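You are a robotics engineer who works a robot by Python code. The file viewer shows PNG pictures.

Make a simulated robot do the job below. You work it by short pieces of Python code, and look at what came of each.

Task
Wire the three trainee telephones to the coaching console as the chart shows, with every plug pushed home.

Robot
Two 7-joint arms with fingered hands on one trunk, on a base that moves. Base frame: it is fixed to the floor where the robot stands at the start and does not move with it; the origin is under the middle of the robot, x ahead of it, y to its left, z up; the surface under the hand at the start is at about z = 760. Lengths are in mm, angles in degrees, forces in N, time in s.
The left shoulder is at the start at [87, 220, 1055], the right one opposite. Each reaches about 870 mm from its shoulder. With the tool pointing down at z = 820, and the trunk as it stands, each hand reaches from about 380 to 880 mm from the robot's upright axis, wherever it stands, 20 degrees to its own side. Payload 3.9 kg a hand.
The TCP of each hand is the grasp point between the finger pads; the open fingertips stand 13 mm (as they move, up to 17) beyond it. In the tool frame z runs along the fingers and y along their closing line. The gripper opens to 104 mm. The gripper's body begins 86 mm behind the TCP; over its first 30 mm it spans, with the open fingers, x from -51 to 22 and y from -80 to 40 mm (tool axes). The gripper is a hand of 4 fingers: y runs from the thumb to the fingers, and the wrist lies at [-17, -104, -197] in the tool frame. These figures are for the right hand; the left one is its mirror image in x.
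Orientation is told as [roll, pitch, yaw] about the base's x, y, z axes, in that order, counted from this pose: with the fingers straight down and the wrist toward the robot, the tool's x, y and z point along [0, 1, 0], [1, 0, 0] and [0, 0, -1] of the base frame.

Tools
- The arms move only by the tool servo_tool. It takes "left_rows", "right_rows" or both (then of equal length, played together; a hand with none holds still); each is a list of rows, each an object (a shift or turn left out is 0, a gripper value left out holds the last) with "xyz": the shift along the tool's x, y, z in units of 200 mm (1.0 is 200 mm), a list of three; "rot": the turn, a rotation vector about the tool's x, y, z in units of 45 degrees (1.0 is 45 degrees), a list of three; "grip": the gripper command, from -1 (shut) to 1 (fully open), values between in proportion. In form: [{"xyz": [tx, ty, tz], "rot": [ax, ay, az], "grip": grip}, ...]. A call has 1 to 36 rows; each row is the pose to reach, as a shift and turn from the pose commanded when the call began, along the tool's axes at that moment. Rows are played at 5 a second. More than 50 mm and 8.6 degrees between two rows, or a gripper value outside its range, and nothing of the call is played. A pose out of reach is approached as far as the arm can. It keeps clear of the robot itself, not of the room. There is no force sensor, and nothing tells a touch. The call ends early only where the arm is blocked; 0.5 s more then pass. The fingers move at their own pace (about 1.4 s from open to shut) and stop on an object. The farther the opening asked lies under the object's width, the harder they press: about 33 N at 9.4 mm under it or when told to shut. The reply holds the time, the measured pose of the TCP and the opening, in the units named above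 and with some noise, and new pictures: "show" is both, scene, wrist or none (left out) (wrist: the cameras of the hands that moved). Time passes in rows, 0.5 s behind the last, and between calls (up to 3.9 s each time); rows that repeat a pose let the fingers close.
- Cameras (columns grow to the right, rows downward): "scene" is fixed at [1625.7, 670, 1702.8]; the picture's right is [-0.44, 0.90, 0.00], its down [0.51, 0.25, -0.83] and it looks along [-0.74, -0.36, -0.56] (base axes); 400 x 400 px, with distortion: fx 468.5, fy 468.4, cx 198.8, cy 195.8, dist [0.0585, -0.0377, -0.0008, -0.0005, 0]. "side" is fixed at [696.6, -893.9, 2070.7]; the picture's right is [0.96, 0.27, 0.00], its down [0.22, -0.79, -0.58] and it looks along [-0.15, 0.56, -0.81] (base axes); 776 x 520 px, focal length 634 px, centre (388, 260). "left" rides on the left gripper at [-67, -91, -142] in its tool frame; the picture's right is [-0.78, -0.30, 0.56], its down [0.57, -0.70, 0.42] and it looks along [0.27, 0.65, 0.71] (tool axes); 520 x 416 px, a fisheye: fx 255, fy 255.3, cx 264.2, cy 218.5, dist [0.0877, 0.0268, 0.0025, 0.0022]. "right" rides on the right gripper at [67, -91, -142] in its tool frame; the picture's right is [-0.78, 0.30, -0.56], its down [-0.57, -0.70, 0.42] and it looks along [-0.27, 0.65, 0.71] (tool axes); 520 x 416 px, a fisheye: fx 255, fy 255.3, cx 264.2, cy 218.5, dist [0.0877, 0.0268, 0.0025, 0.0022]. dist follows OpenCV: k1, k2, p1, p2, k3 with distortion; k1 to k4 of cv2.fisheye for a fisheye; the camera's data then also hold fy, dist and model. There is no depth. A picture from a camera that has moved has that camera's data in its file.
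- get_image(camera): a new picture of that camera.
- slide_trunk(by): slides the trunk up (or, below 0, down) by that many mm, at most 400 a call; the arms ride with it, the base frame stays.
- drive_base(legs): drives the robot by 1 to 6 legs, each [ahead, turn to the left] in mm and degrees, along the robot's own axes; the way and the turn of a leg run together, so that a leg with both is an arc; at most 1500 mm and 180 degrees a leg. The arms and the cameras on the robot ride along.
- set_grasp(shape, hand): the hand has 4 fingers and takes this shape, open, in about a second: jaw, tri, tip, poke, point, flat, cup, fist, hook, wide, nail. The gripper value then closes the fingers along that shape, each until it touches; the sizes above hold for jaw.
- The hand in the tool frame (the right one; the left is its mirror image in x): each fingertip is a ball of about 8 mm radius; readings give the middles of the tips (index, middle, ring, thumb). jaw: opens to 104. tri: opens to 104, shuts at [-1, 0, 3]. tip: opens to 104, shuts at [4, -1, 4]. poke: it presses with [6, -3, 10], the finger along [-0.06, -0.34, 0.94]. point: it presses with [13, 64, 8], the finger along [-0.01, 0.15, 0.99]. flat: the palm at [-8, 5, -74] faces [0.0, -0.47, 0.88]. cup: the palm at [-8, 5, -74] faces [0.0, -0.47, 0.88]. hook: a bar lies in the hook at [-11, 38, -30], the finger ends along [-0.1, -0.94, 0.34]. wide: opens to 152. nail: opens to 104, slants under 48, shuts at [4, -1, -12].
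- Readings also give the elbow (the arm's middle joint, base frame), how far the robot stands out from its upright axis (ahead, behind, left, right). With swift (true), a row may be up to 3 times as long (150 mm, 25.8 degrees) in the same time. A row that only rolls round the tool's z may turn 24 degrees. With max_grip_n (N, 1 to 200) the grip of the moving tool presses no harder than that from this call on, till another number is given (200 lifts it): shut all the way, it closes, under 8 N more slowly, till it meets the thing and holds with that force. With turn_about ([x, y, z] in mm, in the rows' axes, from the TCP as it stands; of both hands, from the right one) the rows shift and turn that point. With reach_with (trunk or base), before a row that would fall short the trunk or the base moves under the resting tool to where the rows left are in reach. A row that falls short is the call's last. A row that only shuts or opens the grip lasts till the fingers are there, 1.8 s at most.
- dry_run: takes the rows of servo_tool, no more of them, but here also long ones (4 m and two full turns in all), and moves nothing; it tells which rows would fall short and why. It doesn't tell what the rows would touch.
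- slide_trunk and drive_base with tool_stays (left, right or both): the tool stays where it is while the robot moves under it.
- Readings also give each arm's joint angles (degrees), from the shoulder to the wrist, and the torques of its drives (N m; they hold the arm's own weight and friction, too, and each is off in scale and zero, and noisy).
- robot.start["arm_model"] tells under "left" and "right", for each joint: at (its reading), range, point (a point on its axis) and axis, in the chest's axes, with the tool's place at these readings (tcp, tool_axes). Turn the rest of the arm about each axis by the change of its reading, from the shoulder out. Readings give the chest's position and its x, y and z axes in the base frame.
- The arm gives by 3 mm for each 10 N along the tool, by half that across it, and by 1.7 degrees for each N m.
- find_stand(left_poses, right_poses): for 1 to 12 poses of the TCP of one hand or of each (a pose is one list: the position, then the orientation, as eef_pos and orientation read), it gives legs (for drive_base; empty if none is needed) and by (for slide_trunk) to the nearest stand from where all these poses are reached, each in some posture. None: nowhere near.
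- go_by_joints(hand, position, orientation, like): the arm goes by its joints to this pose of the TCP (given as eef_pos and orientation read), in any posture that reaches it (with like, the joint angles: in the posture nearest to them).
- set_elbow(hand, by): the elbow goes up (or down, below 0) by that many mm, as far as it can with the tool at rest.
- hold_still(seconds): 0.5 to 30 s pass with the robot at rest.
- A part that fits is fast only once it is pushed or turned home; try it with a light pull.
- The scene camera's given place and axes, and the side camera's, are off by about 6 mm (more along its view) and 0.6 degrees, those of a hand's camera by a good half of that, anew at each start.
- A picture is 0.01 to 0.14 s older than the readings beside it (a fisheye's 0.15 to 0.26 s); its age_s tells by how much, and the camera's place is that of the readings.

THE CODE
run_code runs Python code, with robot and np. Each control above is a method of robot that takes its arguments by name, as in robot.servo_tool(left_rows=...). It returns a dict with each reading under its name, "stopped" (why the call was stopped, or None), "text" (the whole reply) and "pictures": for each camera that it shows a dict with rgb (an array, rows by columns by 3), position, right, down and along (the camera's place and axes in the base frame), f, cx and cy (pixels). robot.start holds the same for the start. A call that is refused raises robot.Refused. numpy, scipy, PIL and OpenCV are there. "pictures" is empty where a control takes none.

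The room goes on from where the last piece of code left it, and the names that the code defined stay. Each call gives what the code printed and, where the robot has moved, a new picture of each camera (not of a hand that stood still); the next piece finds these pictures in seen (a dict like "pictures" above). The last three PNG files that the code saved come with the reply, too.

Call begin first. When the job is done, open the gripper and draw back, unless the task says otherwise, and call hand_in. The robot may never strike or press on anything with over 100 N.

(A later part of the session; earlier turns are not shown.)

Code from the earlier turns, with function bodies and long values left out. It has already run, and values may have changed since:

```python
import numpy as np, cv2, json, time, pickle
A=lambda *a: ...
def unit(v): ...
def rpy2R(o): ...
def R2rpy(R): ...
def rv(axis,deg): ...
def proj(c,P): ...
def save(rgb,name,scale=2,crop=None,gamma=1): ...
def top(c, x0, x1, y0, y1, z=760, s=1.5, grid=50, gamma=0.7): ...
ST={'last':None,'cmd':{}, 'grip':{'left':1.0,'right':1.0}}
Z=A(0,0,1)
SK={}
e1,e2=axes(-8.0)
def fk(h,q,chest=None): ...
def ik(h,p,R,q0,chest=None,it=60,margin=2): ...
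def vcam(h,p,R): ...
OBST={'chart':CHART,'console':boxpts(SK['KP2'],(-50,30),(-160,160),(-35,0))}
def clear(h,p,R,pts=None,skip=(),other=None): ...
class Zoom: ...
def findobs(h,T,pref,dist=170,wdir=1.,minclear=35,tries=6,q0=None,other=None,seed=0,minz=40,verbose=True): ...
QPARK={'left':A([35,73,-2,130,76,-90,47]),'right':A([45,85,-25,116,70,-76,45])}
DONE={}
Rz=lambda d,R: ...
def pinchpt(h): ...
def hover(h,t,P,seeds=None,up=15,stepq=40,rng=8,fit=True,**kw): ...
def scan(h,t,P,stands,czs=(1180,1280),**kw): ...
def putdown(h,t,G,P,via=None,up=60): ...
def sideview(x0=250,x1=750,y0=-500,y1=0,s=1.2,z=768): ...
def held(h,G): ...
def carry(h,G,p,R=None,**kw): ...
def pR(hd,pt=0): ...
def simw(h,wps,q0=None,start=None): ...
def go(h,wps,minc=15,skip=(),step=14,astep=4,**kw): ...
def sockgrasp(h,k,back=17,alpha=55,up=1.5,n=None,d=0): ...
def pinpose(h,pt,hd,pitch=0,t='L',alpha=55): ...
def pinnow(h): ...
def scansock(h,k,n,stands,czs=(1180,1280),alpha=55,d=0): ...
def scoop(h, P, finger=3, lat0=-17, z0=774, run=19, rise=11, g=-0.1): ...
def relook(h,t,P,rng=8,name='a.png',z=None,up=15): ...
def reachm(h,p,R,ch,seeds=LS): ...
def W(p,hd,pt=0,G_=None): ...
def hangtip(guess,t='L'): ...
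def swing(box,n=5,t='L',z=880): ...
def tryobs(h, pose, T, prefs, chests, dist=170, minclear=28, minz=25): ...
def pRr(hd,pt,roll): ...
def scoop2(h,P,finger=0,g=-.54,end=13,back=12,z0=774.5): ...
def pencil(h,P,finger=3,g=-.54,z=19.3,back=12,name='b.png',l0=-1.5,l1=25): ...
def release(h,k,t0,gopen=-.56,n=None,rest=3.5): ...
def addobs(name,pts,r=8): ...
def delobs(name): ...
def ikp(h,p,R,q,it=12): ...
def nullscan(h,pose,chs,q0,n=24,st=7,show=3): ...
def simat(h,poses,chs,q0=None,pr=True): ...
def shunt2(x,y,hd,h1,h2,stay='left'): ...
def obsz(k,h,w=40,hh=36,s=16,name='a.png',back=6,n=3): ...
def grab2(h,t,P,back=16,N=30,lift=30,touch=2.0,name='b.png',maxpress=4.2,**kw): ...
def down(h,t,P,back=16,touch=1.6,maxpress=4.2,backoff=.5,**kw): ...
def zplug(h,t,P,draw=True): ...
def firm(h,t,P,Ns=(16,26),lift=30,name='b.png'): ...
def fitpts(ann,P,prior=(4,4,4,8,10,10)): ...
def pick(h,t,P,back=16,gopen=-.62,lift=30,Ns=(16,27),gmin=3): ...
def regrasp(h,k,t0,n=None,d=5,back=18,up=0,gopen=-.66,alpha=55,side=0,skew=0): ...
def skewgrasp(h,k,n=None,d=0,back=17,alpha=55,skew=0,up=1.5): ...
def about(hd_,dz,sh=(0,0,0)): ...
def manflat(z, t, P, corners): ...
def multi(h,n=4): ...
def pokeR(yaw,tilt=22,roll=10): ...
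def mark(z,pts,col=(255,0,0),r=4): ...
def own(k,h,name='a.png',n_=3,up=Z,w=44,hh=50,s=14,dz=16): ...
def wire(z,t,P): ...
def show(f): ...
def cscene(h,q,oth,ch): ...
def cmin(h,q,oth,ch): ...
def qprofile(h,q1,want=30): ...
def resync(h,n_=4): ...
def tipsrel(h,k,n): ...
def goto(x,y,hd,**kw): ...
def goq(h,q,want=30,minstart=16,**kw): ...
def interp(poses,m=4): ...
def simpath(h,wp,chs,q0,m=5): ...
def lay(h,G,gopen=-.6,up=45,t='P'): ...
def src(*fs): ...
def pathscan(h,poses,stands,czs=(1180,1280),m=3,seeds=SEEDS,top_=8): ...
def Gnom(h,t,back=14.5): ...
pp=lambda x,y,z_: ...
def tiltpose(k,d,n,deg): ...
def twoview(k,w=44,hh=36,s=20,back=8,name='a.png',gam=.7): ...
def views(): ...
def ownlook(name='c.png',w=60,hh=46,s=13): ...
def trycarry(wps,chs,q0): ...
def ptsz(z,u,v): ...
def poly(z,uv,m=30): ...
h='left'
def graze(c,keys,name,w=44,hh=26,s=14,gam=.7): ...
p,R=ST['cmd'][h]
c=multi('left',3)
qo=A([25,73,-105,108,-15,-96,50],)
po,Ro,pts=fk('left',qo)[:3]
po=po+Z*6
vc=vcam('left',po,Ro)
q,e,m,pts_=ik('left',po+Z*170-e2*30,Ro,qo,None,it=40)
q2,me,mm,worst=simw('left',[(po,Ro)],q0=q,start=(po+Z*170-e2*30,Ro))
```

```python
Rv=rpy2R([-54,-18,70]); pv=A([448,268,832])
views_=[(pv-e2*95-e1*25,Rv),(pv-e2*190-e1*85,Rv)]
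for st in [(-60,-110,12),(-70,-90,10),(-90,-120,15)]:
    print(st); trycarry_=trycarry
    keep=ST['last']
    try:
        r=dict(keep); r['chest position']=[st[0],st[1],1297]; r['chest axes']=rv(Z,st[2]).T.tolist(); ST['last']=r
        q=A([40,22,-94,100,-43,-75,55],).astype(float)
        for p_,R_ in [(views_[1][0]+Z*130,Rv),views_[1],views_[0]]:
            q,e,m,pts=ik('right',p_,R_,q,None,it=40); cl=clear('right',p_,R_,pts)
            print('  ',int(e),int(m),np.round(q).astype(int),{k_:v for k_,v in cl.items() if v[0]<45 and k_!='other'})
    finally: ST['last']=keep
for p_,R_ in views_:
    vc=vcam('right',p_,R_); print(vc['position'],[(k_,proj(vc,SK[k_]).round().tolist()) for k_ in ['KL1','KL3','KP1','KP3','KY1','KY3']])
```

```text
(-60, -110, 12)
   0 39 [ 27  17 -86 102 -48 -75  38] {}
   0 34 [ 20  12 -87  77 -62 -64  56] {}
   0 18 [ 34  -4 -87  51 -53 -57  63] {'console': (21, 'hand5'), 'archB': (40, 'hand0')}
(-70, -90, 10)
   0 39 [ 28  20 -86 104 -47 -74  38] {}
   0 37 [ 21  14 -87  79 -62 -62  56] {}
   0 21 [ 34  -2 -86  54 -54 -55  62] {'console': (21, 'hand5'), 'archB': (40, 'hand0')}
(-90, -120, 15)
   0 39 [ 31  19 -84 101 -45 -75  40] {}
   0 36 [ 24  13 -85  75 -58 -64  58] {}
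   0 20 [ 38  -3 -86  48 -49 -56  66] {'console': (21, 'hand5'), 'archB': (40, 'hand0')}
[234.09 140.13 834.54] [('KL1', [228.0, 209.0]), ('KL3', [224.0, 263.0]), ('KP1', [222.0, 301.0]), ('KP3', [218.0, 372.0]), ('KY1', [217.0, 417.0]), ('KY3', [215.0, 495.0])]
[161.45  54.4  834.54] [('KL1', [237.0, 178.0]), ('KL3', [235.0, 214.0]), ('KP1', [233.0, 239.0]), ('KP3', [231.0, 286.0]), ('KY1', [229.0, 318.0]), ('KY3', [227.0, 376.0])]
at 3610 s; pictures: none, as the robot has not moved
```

```python
goto(-70,-90,10)
q,e,m,pts_=ik('right',views_[1][0]+Z*170,Rv,A([28,20,-86,104,-47,-74,38]),None,it=40); print(q,e,m)
goq('right',q)
go('right',[views_[1]],step=14)
c=multi('right',5); graze(c,['KY1','KY2','KY3'],'a.png',w=30,hh=40,s=16,gam=.6)
```

```text
base [-6.3, -245.4, -66.8] None
base [-72.1, -86.4, -67.2] None
base [-72.2, -87.0, 11.5] None
[-72.2 -87.   11.5]
[ 20.81  18.57 -78.94 109.74 -49.51 -72.08  27.91] 2.790169483868148e-13 34.26012329457201
goq guard start 327 goal 129 worst 58 z 1255/1002 min 960
goq vias 0 clear 30
right t 3625.6 pos [ 337.1   92.6 1000.4] rpy [-54.2 -17.8  70.1] gap 15.3 err [-0.04  0.26  0.32] [-0.25 -0.13  0.07] 
   q [ 25.8  20.  -82.3 110.  -46.7 -75.3  31.2] elbow [ 192.6 -325.6 1049.4] stopped None
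right clear {}
sim right err 0 margin 38 [ 18.  15. -84.  79. -64. -61.  56.] {}
right t 3628.5 pos [336.7  92.8 832.7] rpy [-54.2 -17.8  70. ] gap 15.3 err [-0.68  1.12  0.7 ] [-0.25 -0.11 -0.06] 
   q [ 22.6  15.8 -88.9  79.7 -60.1 -64.6  57.7] elbow [ 169.7 -309.8 1035.4] stopped None
KY1 dist 305 off plane 41 px [229. 316.]
KY2 dist 302 off plane 41 px [228. 345.]
KY3 dist 302 off plane 41 px [227. 374.]
at 3629 s; pictures: scene, right, left, side, a.png
```

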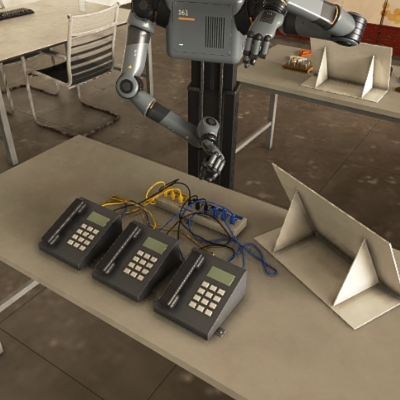

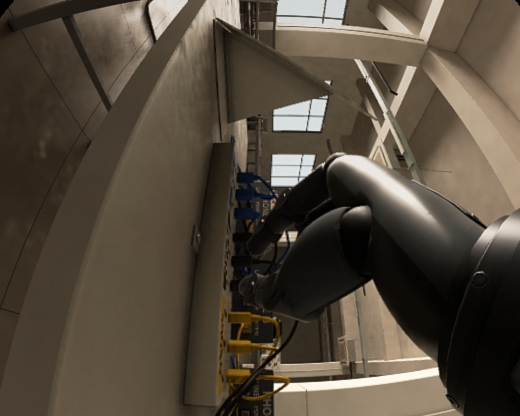

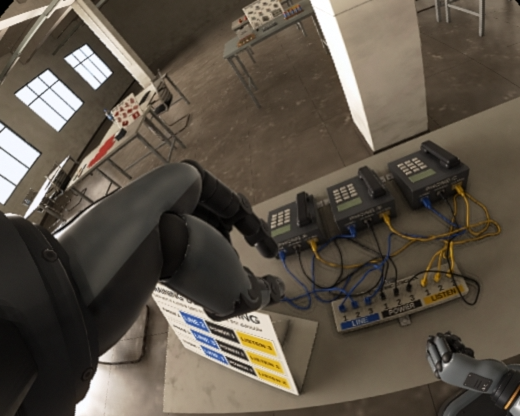

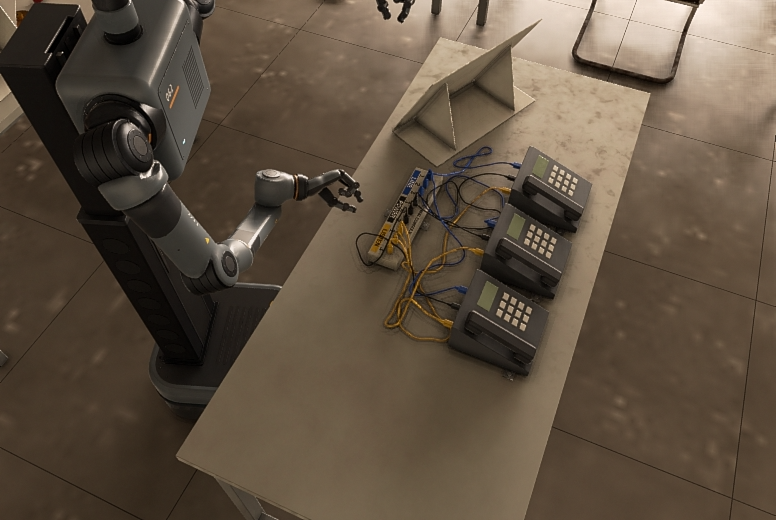

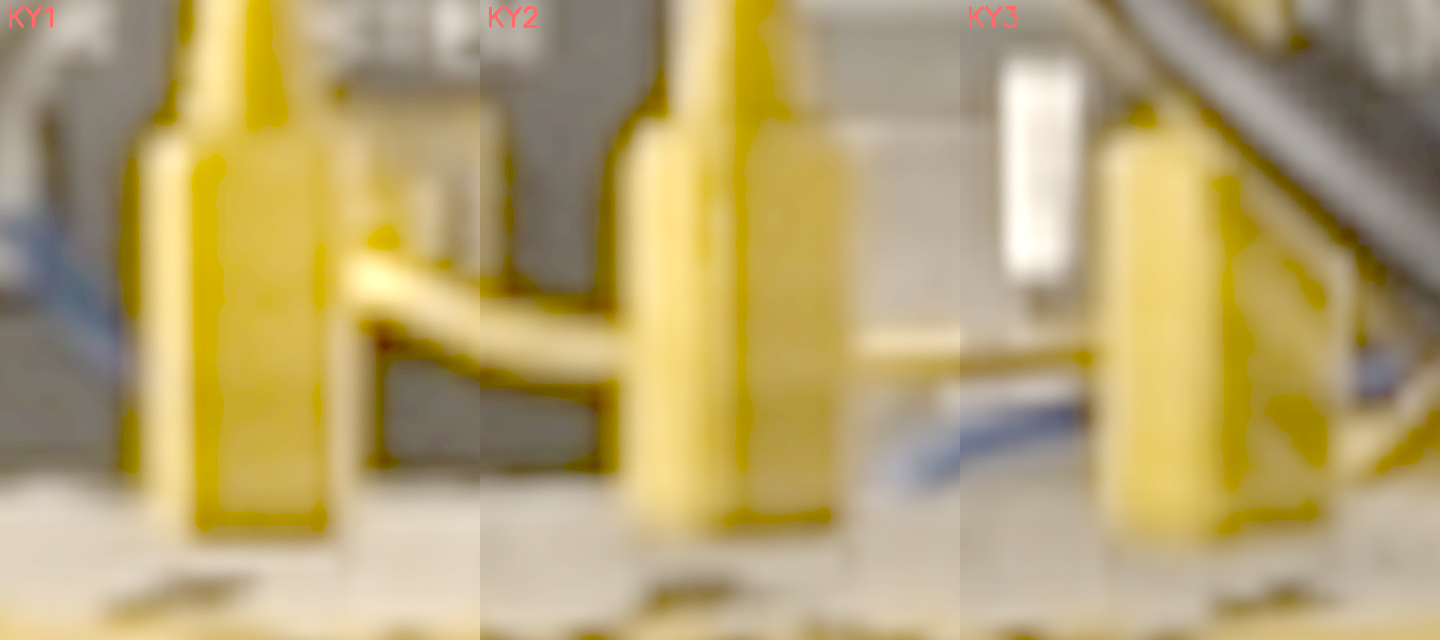

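```python
p,R=views_[1]
go('right',[(p+e2*60,R),(p+e2*100+e1*40,R)],step=12)
c=multi('right',5); graze(c,['KP1','KP2','KP3'],'a.png',w=30,hh=40,s=16,gam=.55)
go('right',[(p+e2*150+e1*35,R),(p+e2*200+e1*35,R)],step=12,minc=22)
c=multi('right',5); graze(c,['KL1','KL2','KL3'],'b.png',w=30,hh=40,s=16,gam=.55)
```

```text
sim right err 0 margin 21 [ 31.  -2. -85.  55. -56. -57.  61.] {'console': (29, 'hand0')}
right t 3632.0 pos [391.3 183.6 831.4] rpy [-54.1 -17.8  70.1] gap 15.3 err [ 0.39 -1.54 -0.6 ] [-0.22 -0.02  0.07] 
   q [ 32.5  -1.5 -87.1  55.7 -53.5 -58.2  61.6] elbow [ 186.  -213.  1053.8] stopped None
KP1 dist 265 off plane 41 px [224. 308.]
KP2 dist 261 off plane 41 px [222. 341.]
KP3 dist 261 off plane 41 px [221. 375.]
sim right err 137 margin 2 [ 42. -21. -94.  13. -46. -50.  75.] {'console': (31, 'hand0')}
right hand would fall short: row 1, 2 (row 1: the arm would meet the robot's body; short by 14.0 mm and 0.0 degrees; the last pose is in reach with the trunk moved by -150.0 mm; with reach_with the robot looks for a place from which the rows are in reach)
right fingertips at the last pose, as now bent (base frame): [[405.0, 301.0, 828.0], [366.0, 281.0, 865.0], [367.0, 271.0, 883.0], [397.0, 269.0, 825.0]]
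Traceback (most recent call last):
  File "code593", line 4, in <module>
    go('right',[(p+e2*150+e1*35,R),(p+e2*200+e1*35,R)],step=12,minc=22)
    ~~^^^^^^^^^^^^^^^^^^^^^^^^^^^^^^^^^^^^^^^^^^^^^^^^^^^^^^^^^^^^^^^^^
  File "code113", line 13, in go
    if bad or 'every row is in reach' not in r['text']: print(r['text'][:600]); raise RuntimeError('not played %s'%bad)
                                                                                ^^^^^^^^^^^^^^^^^^^^^^^^^^^^^^^^^^^^^^^
RuntimeError: not played {}
at 3633 s; pictures: scene, right, side, a.png
```

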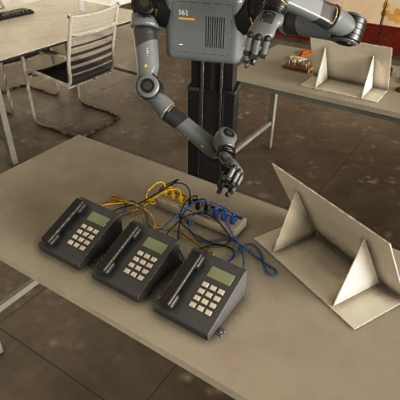

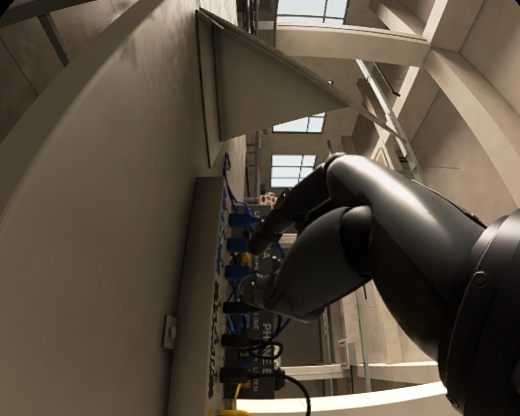

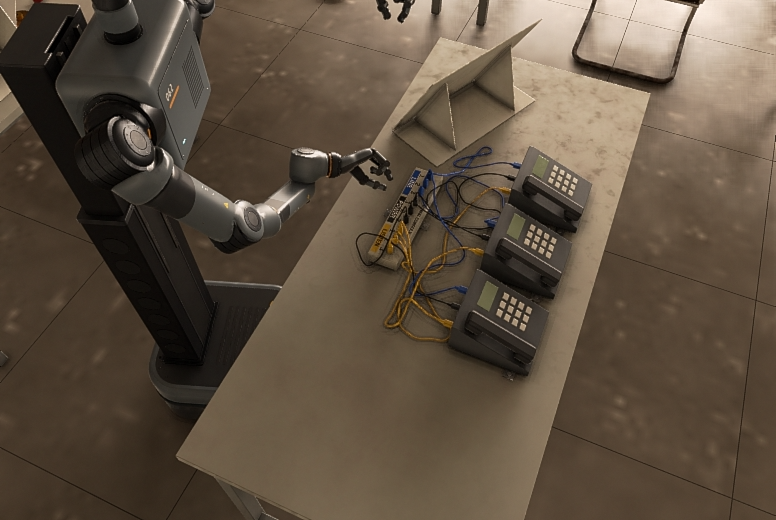

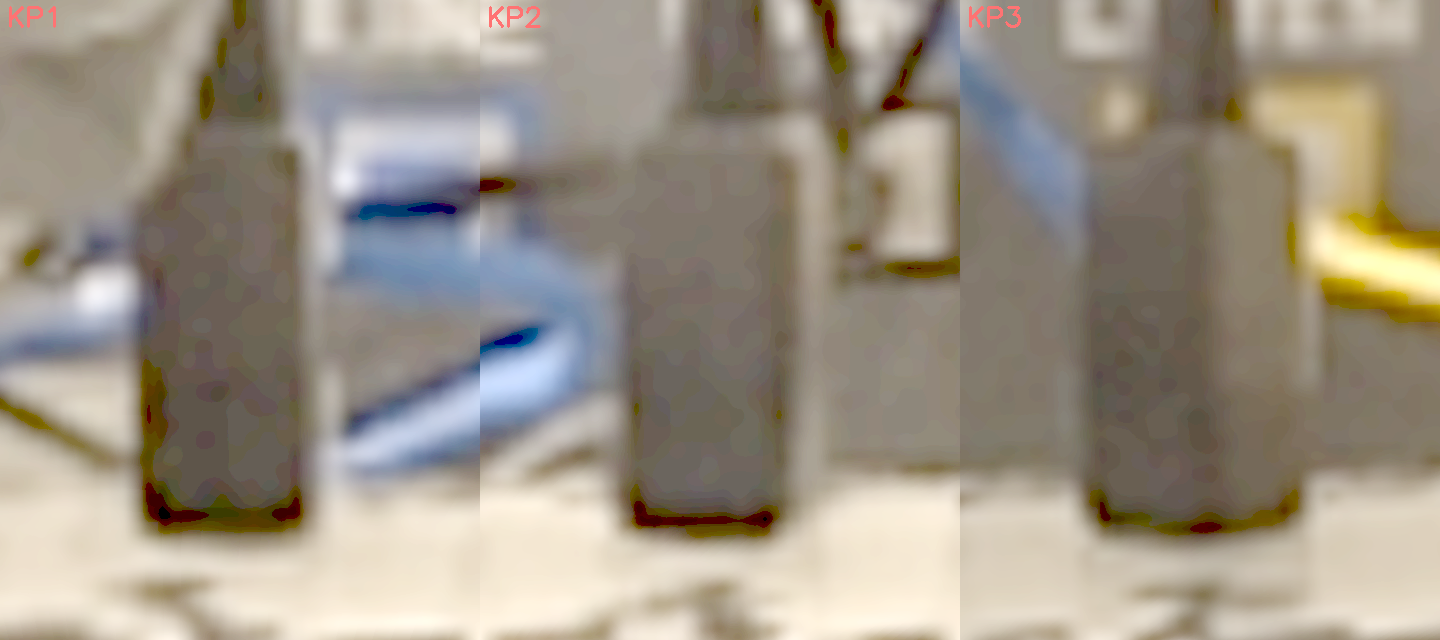

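```python
graze(c,['KL1','KL2','KL3'],'b.png',w=30,hh=40,s=16,gam=.55)
print(DONE)
```

```text
KL1 dist 301 off plane 41 px [229. 220.]
KL2 dist 286 off plane 41 px [227. 245.]
KL3 dist 275 off plane 41 px [226. 272.]
{'CY': 'Y1', 'KY2': 'Y1', 'BL': 'B1', 'KL3': 'B1', 'AY': 'Y3', 'CL': 'B2', 'KY3': 'Y3', 'CP': 'K1', 'KP3': 'K1', 'KY1': 'Y2', 'KP2': 'K3b', 'KP1': 'K2a', 'AP': 'K2b', 'BP': 'K3a', 'KL2': 'B3a', 'AL': 'B3b', 'KL1': 'B2s1', 'BY': 'Y2'}
at 3633 s; pictures: b.png
```

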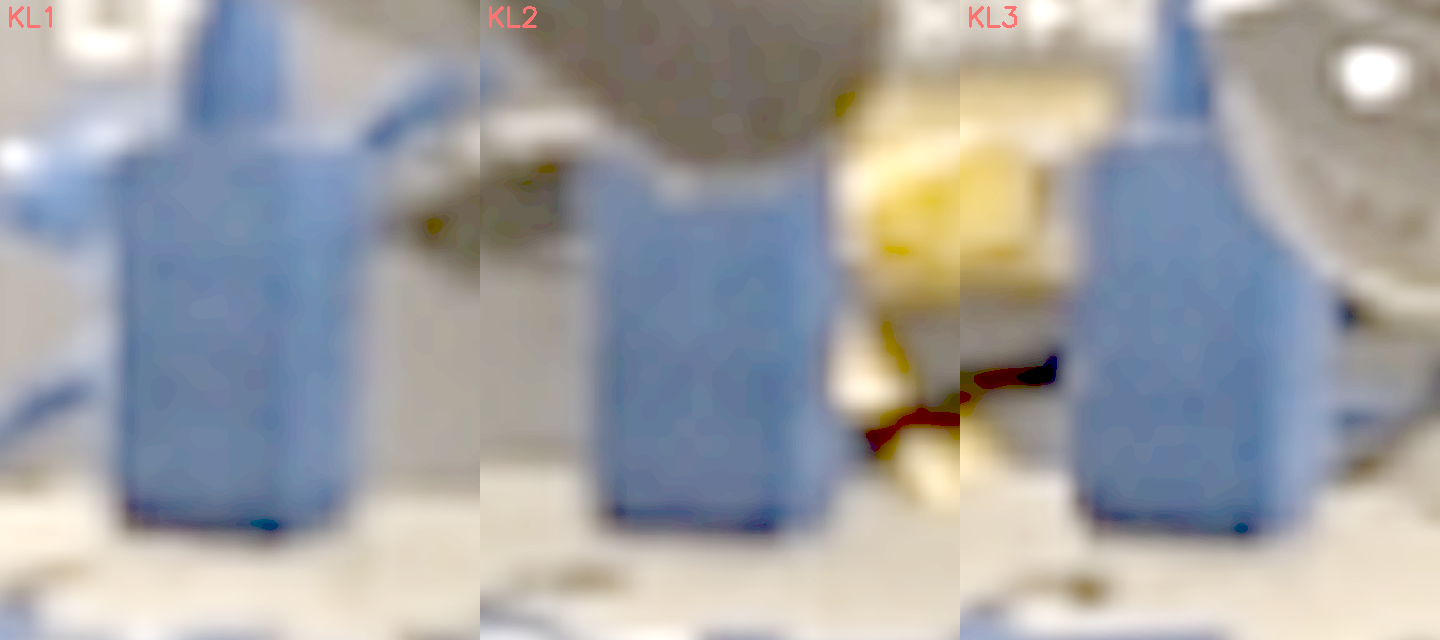

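```python
p,R=ST['cmd']['right']
go('right',[(p-e1*30-e2*50+Z*20,R),(p-e1*40-e2*100+Z*170,R)],step=14)
Q_=[]
for T_ in (A([590,190,790]),A([540,-20,790])):
    Q_.append(findobs('right',T_,(-.15,-.35,.92),dist=300,minclear=70,minz=170,wdir=1.5))
    p_,R_,pts_=fk('right',A(Q_[-1]))[:3]; print('   tcp',p_.round(),R2rpy(R_).round())
```

```text
sim right err 0 margin 25 [ 20.  18. -78. 110. -50. -71.  27.] {}
right t 3636.4 pos [ 336.5   93.  1000.4] rpy [-54.1 -17.8  70.1] gap 15.3 err [-0.88  1.32 -1.6 ] [-0.22 -0.02  0.07] 
   q [ 26.3  20.1 -82.5 110.3 -46.2 -75.8  31.2] elbow [ 195.1 -326.8 1049.8] stopped None
obs right cost 0.5 q [ 55.  11. -47.  57.  33. -34.  12.] cam [ 523.   75. 1089.] d 328 dir [-0.2  -0.35  0.91] pix [ 73. 303.] {}
   tcp [664. 127. 990.] [ -4. -19.  50.]
obs right cost 0.3 q [ 43.  47. -53.  96.  35. -52.  -4.] cam [ 481. -131. 1086.] d 321 dir [-0.18 -0.35  0.92] pix [ 73. 152.] {}
   tcp [ 632. -109.  990.] [-30.   3.  64.]
at 3636 s; pictures: scene, right, side
```

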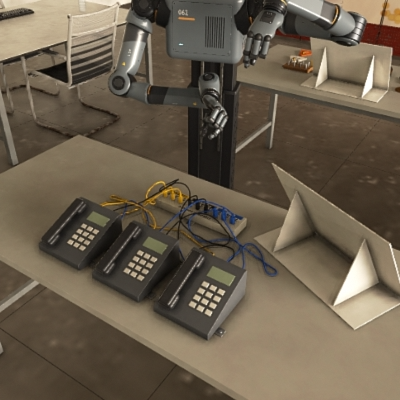

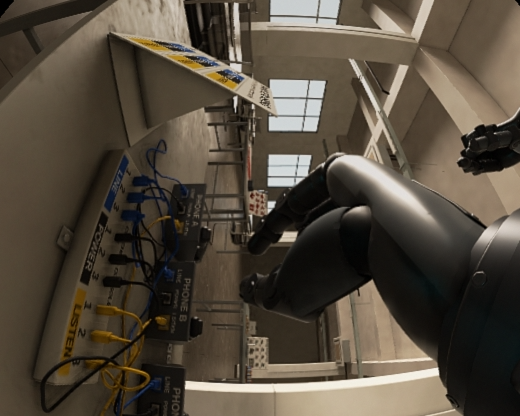

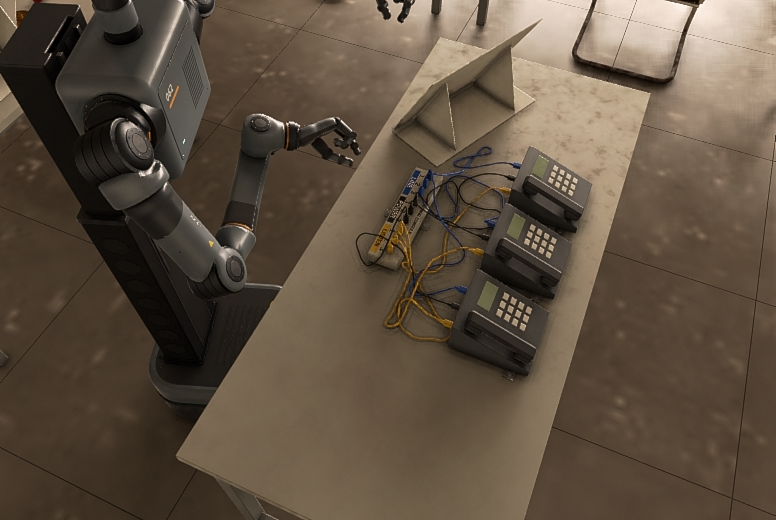

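```python
p,R=ST['cmd']['right']
go('right',[(p+Z*60+e1*60-e2*40,R)],step=20)
goq('right',A(Q_[0]))
c=multi('right',5); save(top(c,430,750,20,450,z=800,s=3.6,grid=1000,gamma=.55),'a.png',scale=1)
goq('right',A(Q_[1]))
c=multi('right',5); save(top(c,360,720,-230,190,z=800,s=3.6,grid=1000,gamma=.55),'b.png',scale=1)
cl_=multi('left',5); z=Zoom(cl_,A([440,500,920]),w=520,h=400,s=2.6,up=Z); save(z.im,'c.png',scale=1,gamma=.9)
```

```text
sim right err 0 margin 22 [ 23.  28. -70. 122. -39. -70.  20.] {}
right t 3637.9 pos [ 392.6   46.  1061.2] rpy [-54.1 -17.8  70.1] gap 15.3 err [ 1.37  2.28 -0.8 ] [-0.22 -0.02  0.07] 
   q [ 28.9  30.7 -73.3 122.7 -36.  -73.5  24.5] elbow [ 219.4 -372.7 1076.3] stopped None
goq guard start 147 goal 74 worst 69 z 1062/989 min 981
goq vias 0 clear 30
right t 3641.6 pos [663.  127.9 989.9] rpy [ -4.2 -19.4  50. ] gap 15.3 err [-0.23  0.07 -0.67] [-0.01 -0.02  0.04] 
   q [ 55.3  12.1 -48.3  57.3  33.5 -33.5  13.4] elbow [ 298.5 -234.4 1153. ] stopped None
right clear {}
goq guard start 77 goal 76 worst 76 z 992/990 min 990
goq vias 0 clear 30
right t 3644.5 pos [ 633.2 -109.1  988.1] rpy [-29.6   2.9  64.2] gap 15.3 err [ 0.02 -0.83 -0.94] [-0.06  0.11 -0.11] 
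   q [ 42.5  46.3 -51.4  95.6  34.9 -52.8  -5. ] elbow [ 276.9 -414.6 1166. ] stopped None
right clear {}
at 3646 s; pictures: scene, right, side, a.png, b.png, c.png
```

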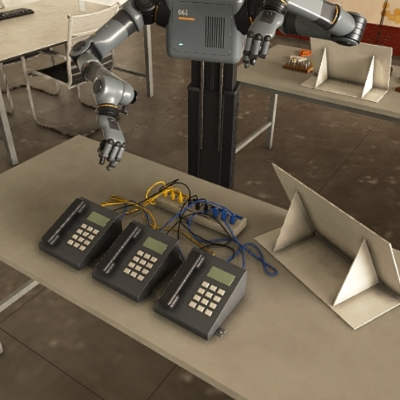

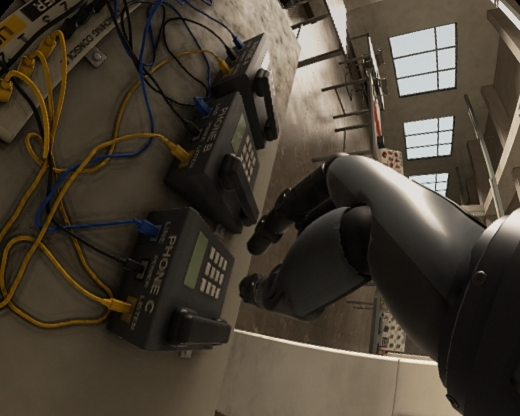

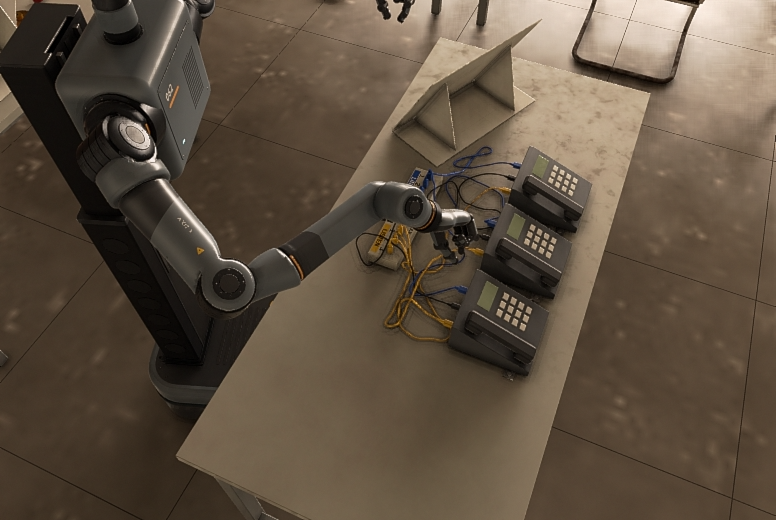

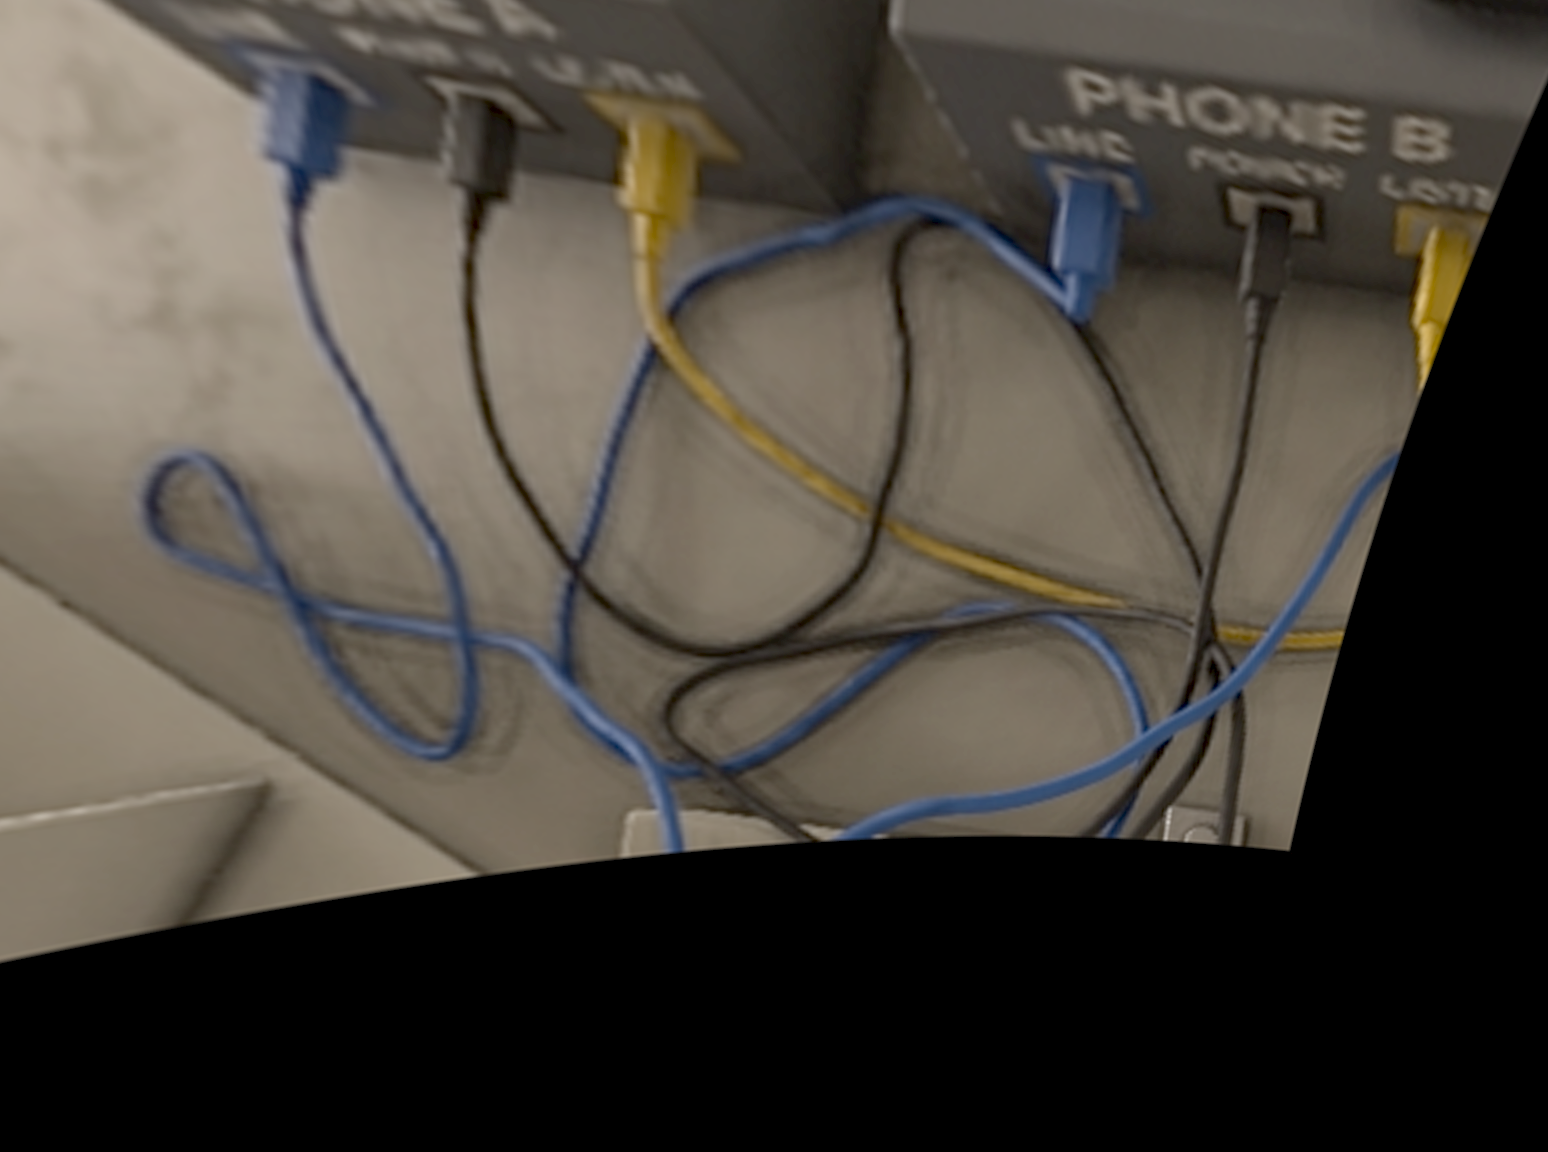

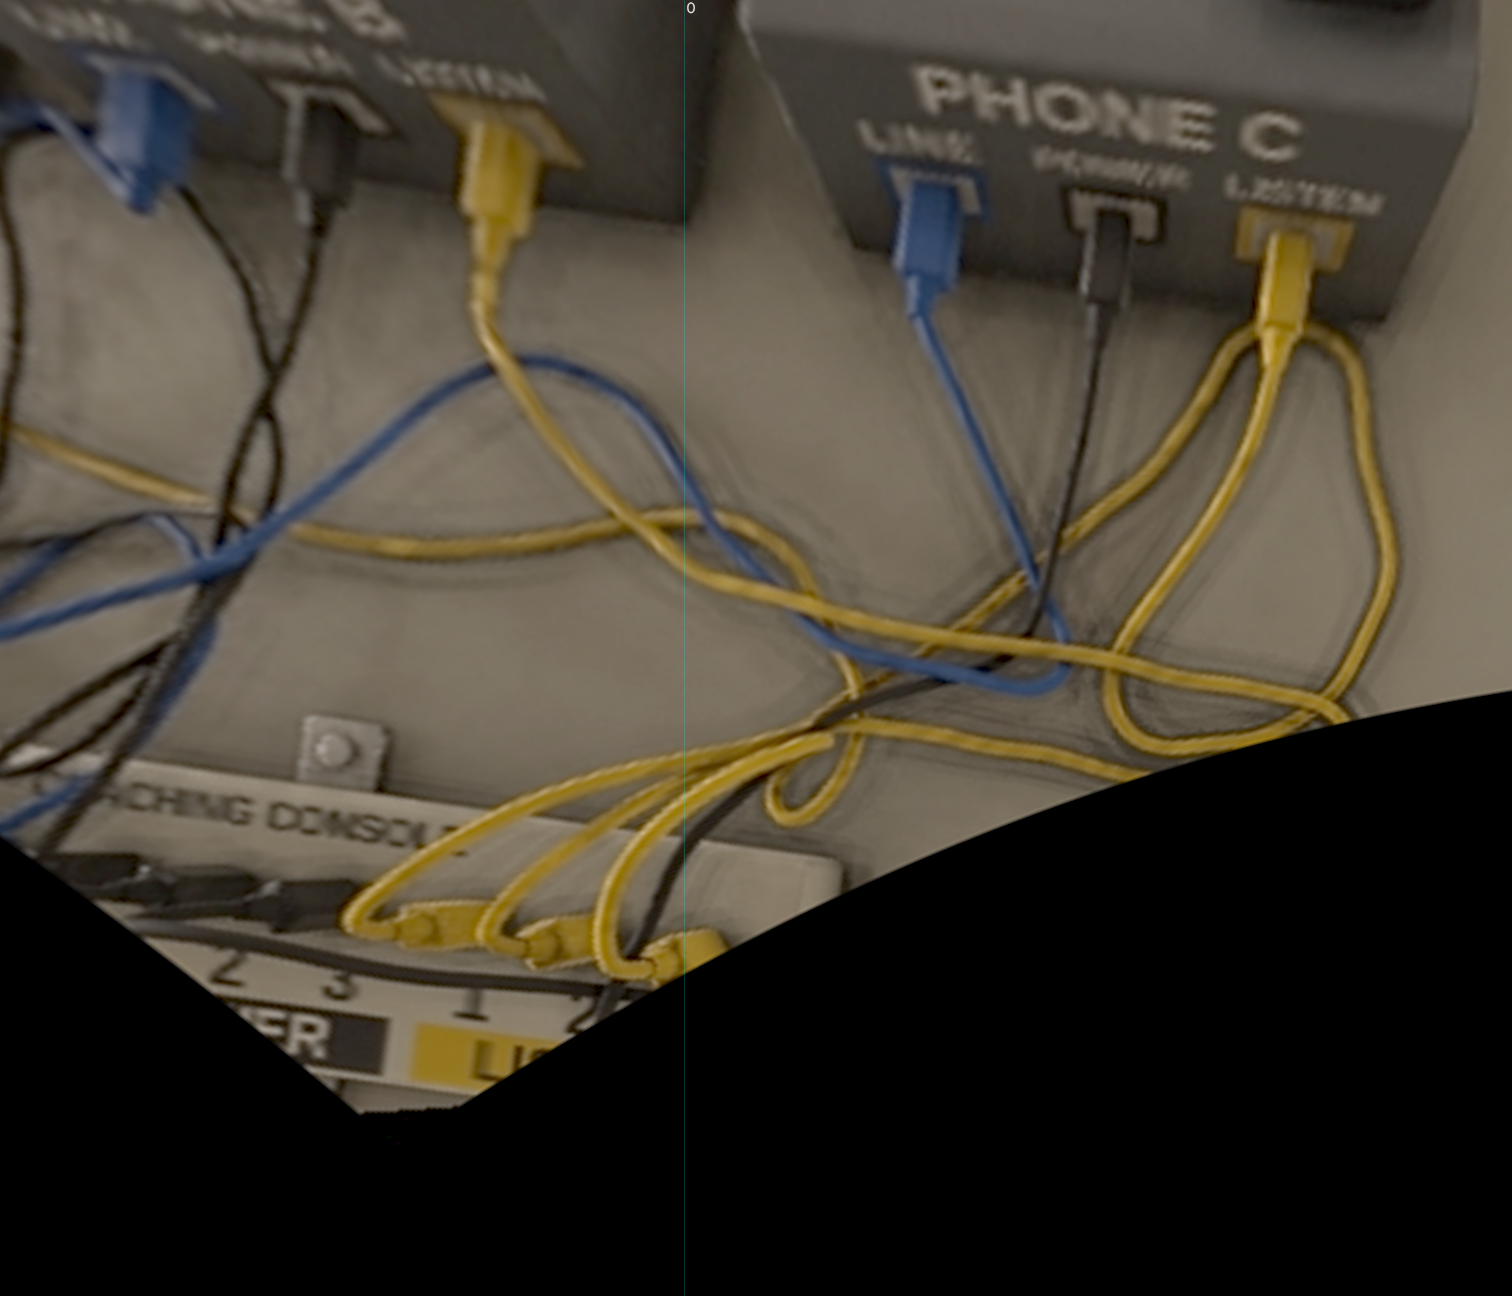

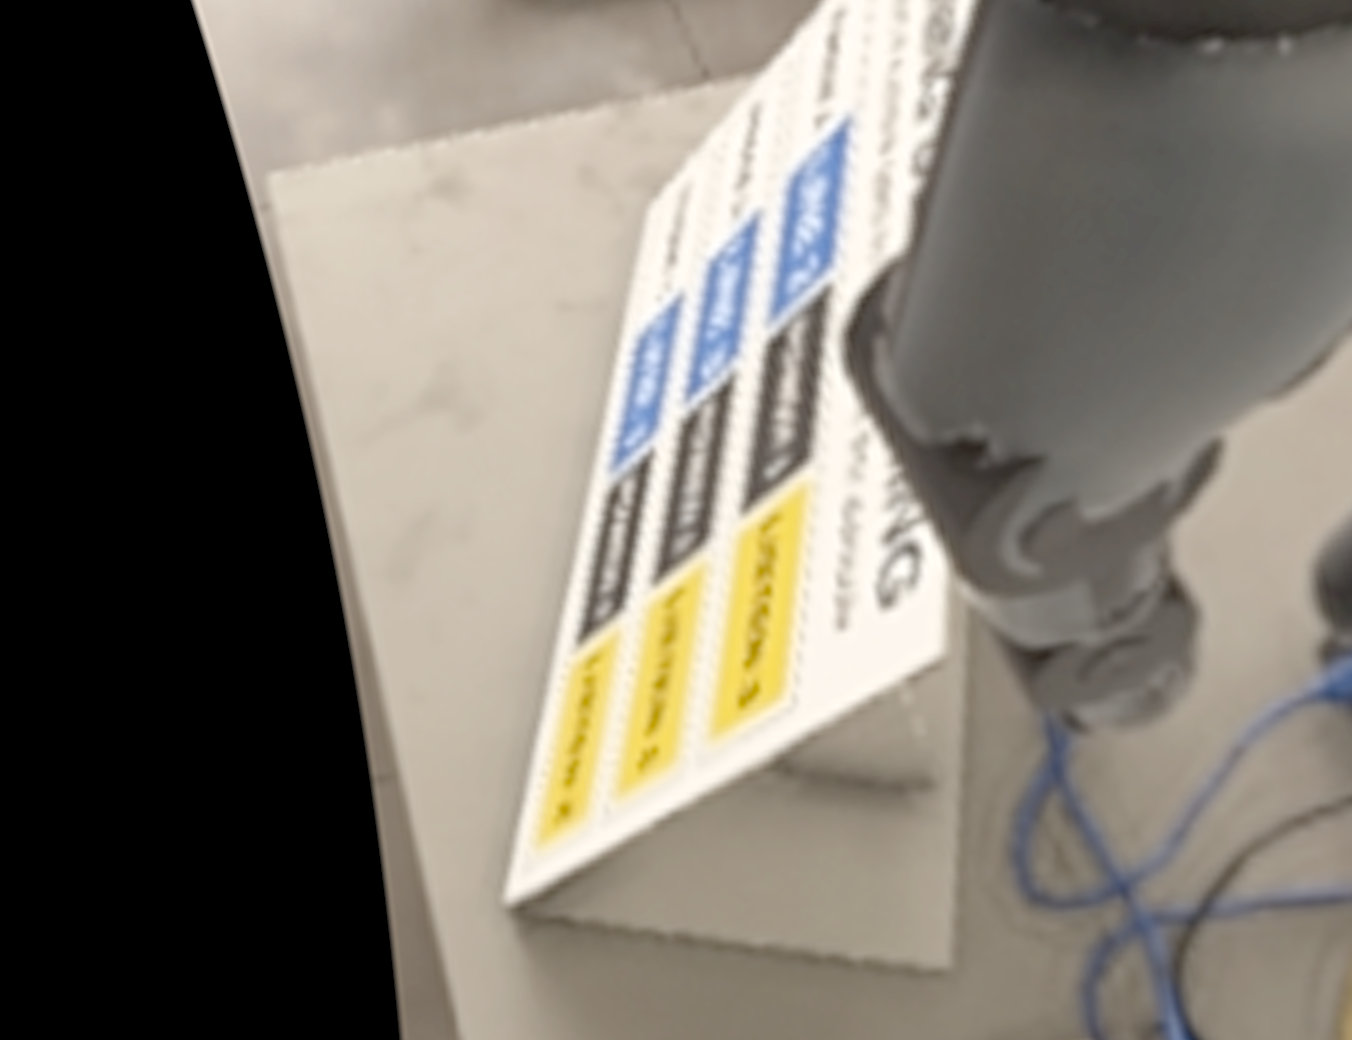

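```python
p1,R1=fk('right',A(Q_[0]))[:2]
goq('right',A(Q_[0]))
go('right',[(p1+A([-95,15,0]),R1)],step=16)
c=multi('right',5); save(top(c,430,700,40,330,z=810,s=4.2,grid=1000,gamma=.5),'a.png',scale=1)
go('right',[(p1+A([-150,-50,10]),R1)],step=16)
c=multi('right',5); save(top(c,430,700,40,330,z=810,s=4.2,grid=1000,gamma=.5),'b.png',scale=1)
```

```text
goq guard start 75 goal 75 worst 75 z 989/990 min 989
goq vias 0 clear 30
right t 3648.0 pos [662.5 128.  989.8] rpy [ -4.1 -19.1  49.9] gap 15.3 err [ 0.04  0.57 -0.81] [-0.19  0.24 -0.04] 
   q [ 54.7  11.1 -46.4  57.1  33.2 -34.3  11.6] elbow [ 297.1 -231.9 1152.8] stopped None
right clear {}
sim right err 0 margin 36 [ 45.  17. -54.  80.  17. -42.  32.] {}
right t 3649.5 pos [568.  142.4 990.1] rpy [ -4.  -19.4  50. ] gap 15.3 err [-0.34 -0.26  0.56] [0.12 0.11 0.1 ] 
   q [ 40.7  12.1 -46.8  80.3  14.6 -45.1  23.6] elbow [ 256.1 -267.2 1097.7] stopped None
sim right err 0 margin 40 [ 32.  26. -50. 103.  13. -50.  30.] {}
right t 3651.7 pos [511.7  77.3 999.2] rpy [ -4.2 -19.2  50. ] gap 15.3 err [-1.64 -0.36 -0.34] [-0.15  0.09  0.04] 
   q [ 28.9  22.5 -46.1 102.6  12.5 -51.7  24.7] elbow [ 223.  -333.5 1069.9] stopped None
at 3652 s; pictures: scene, right, side, a.png, b.png
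```

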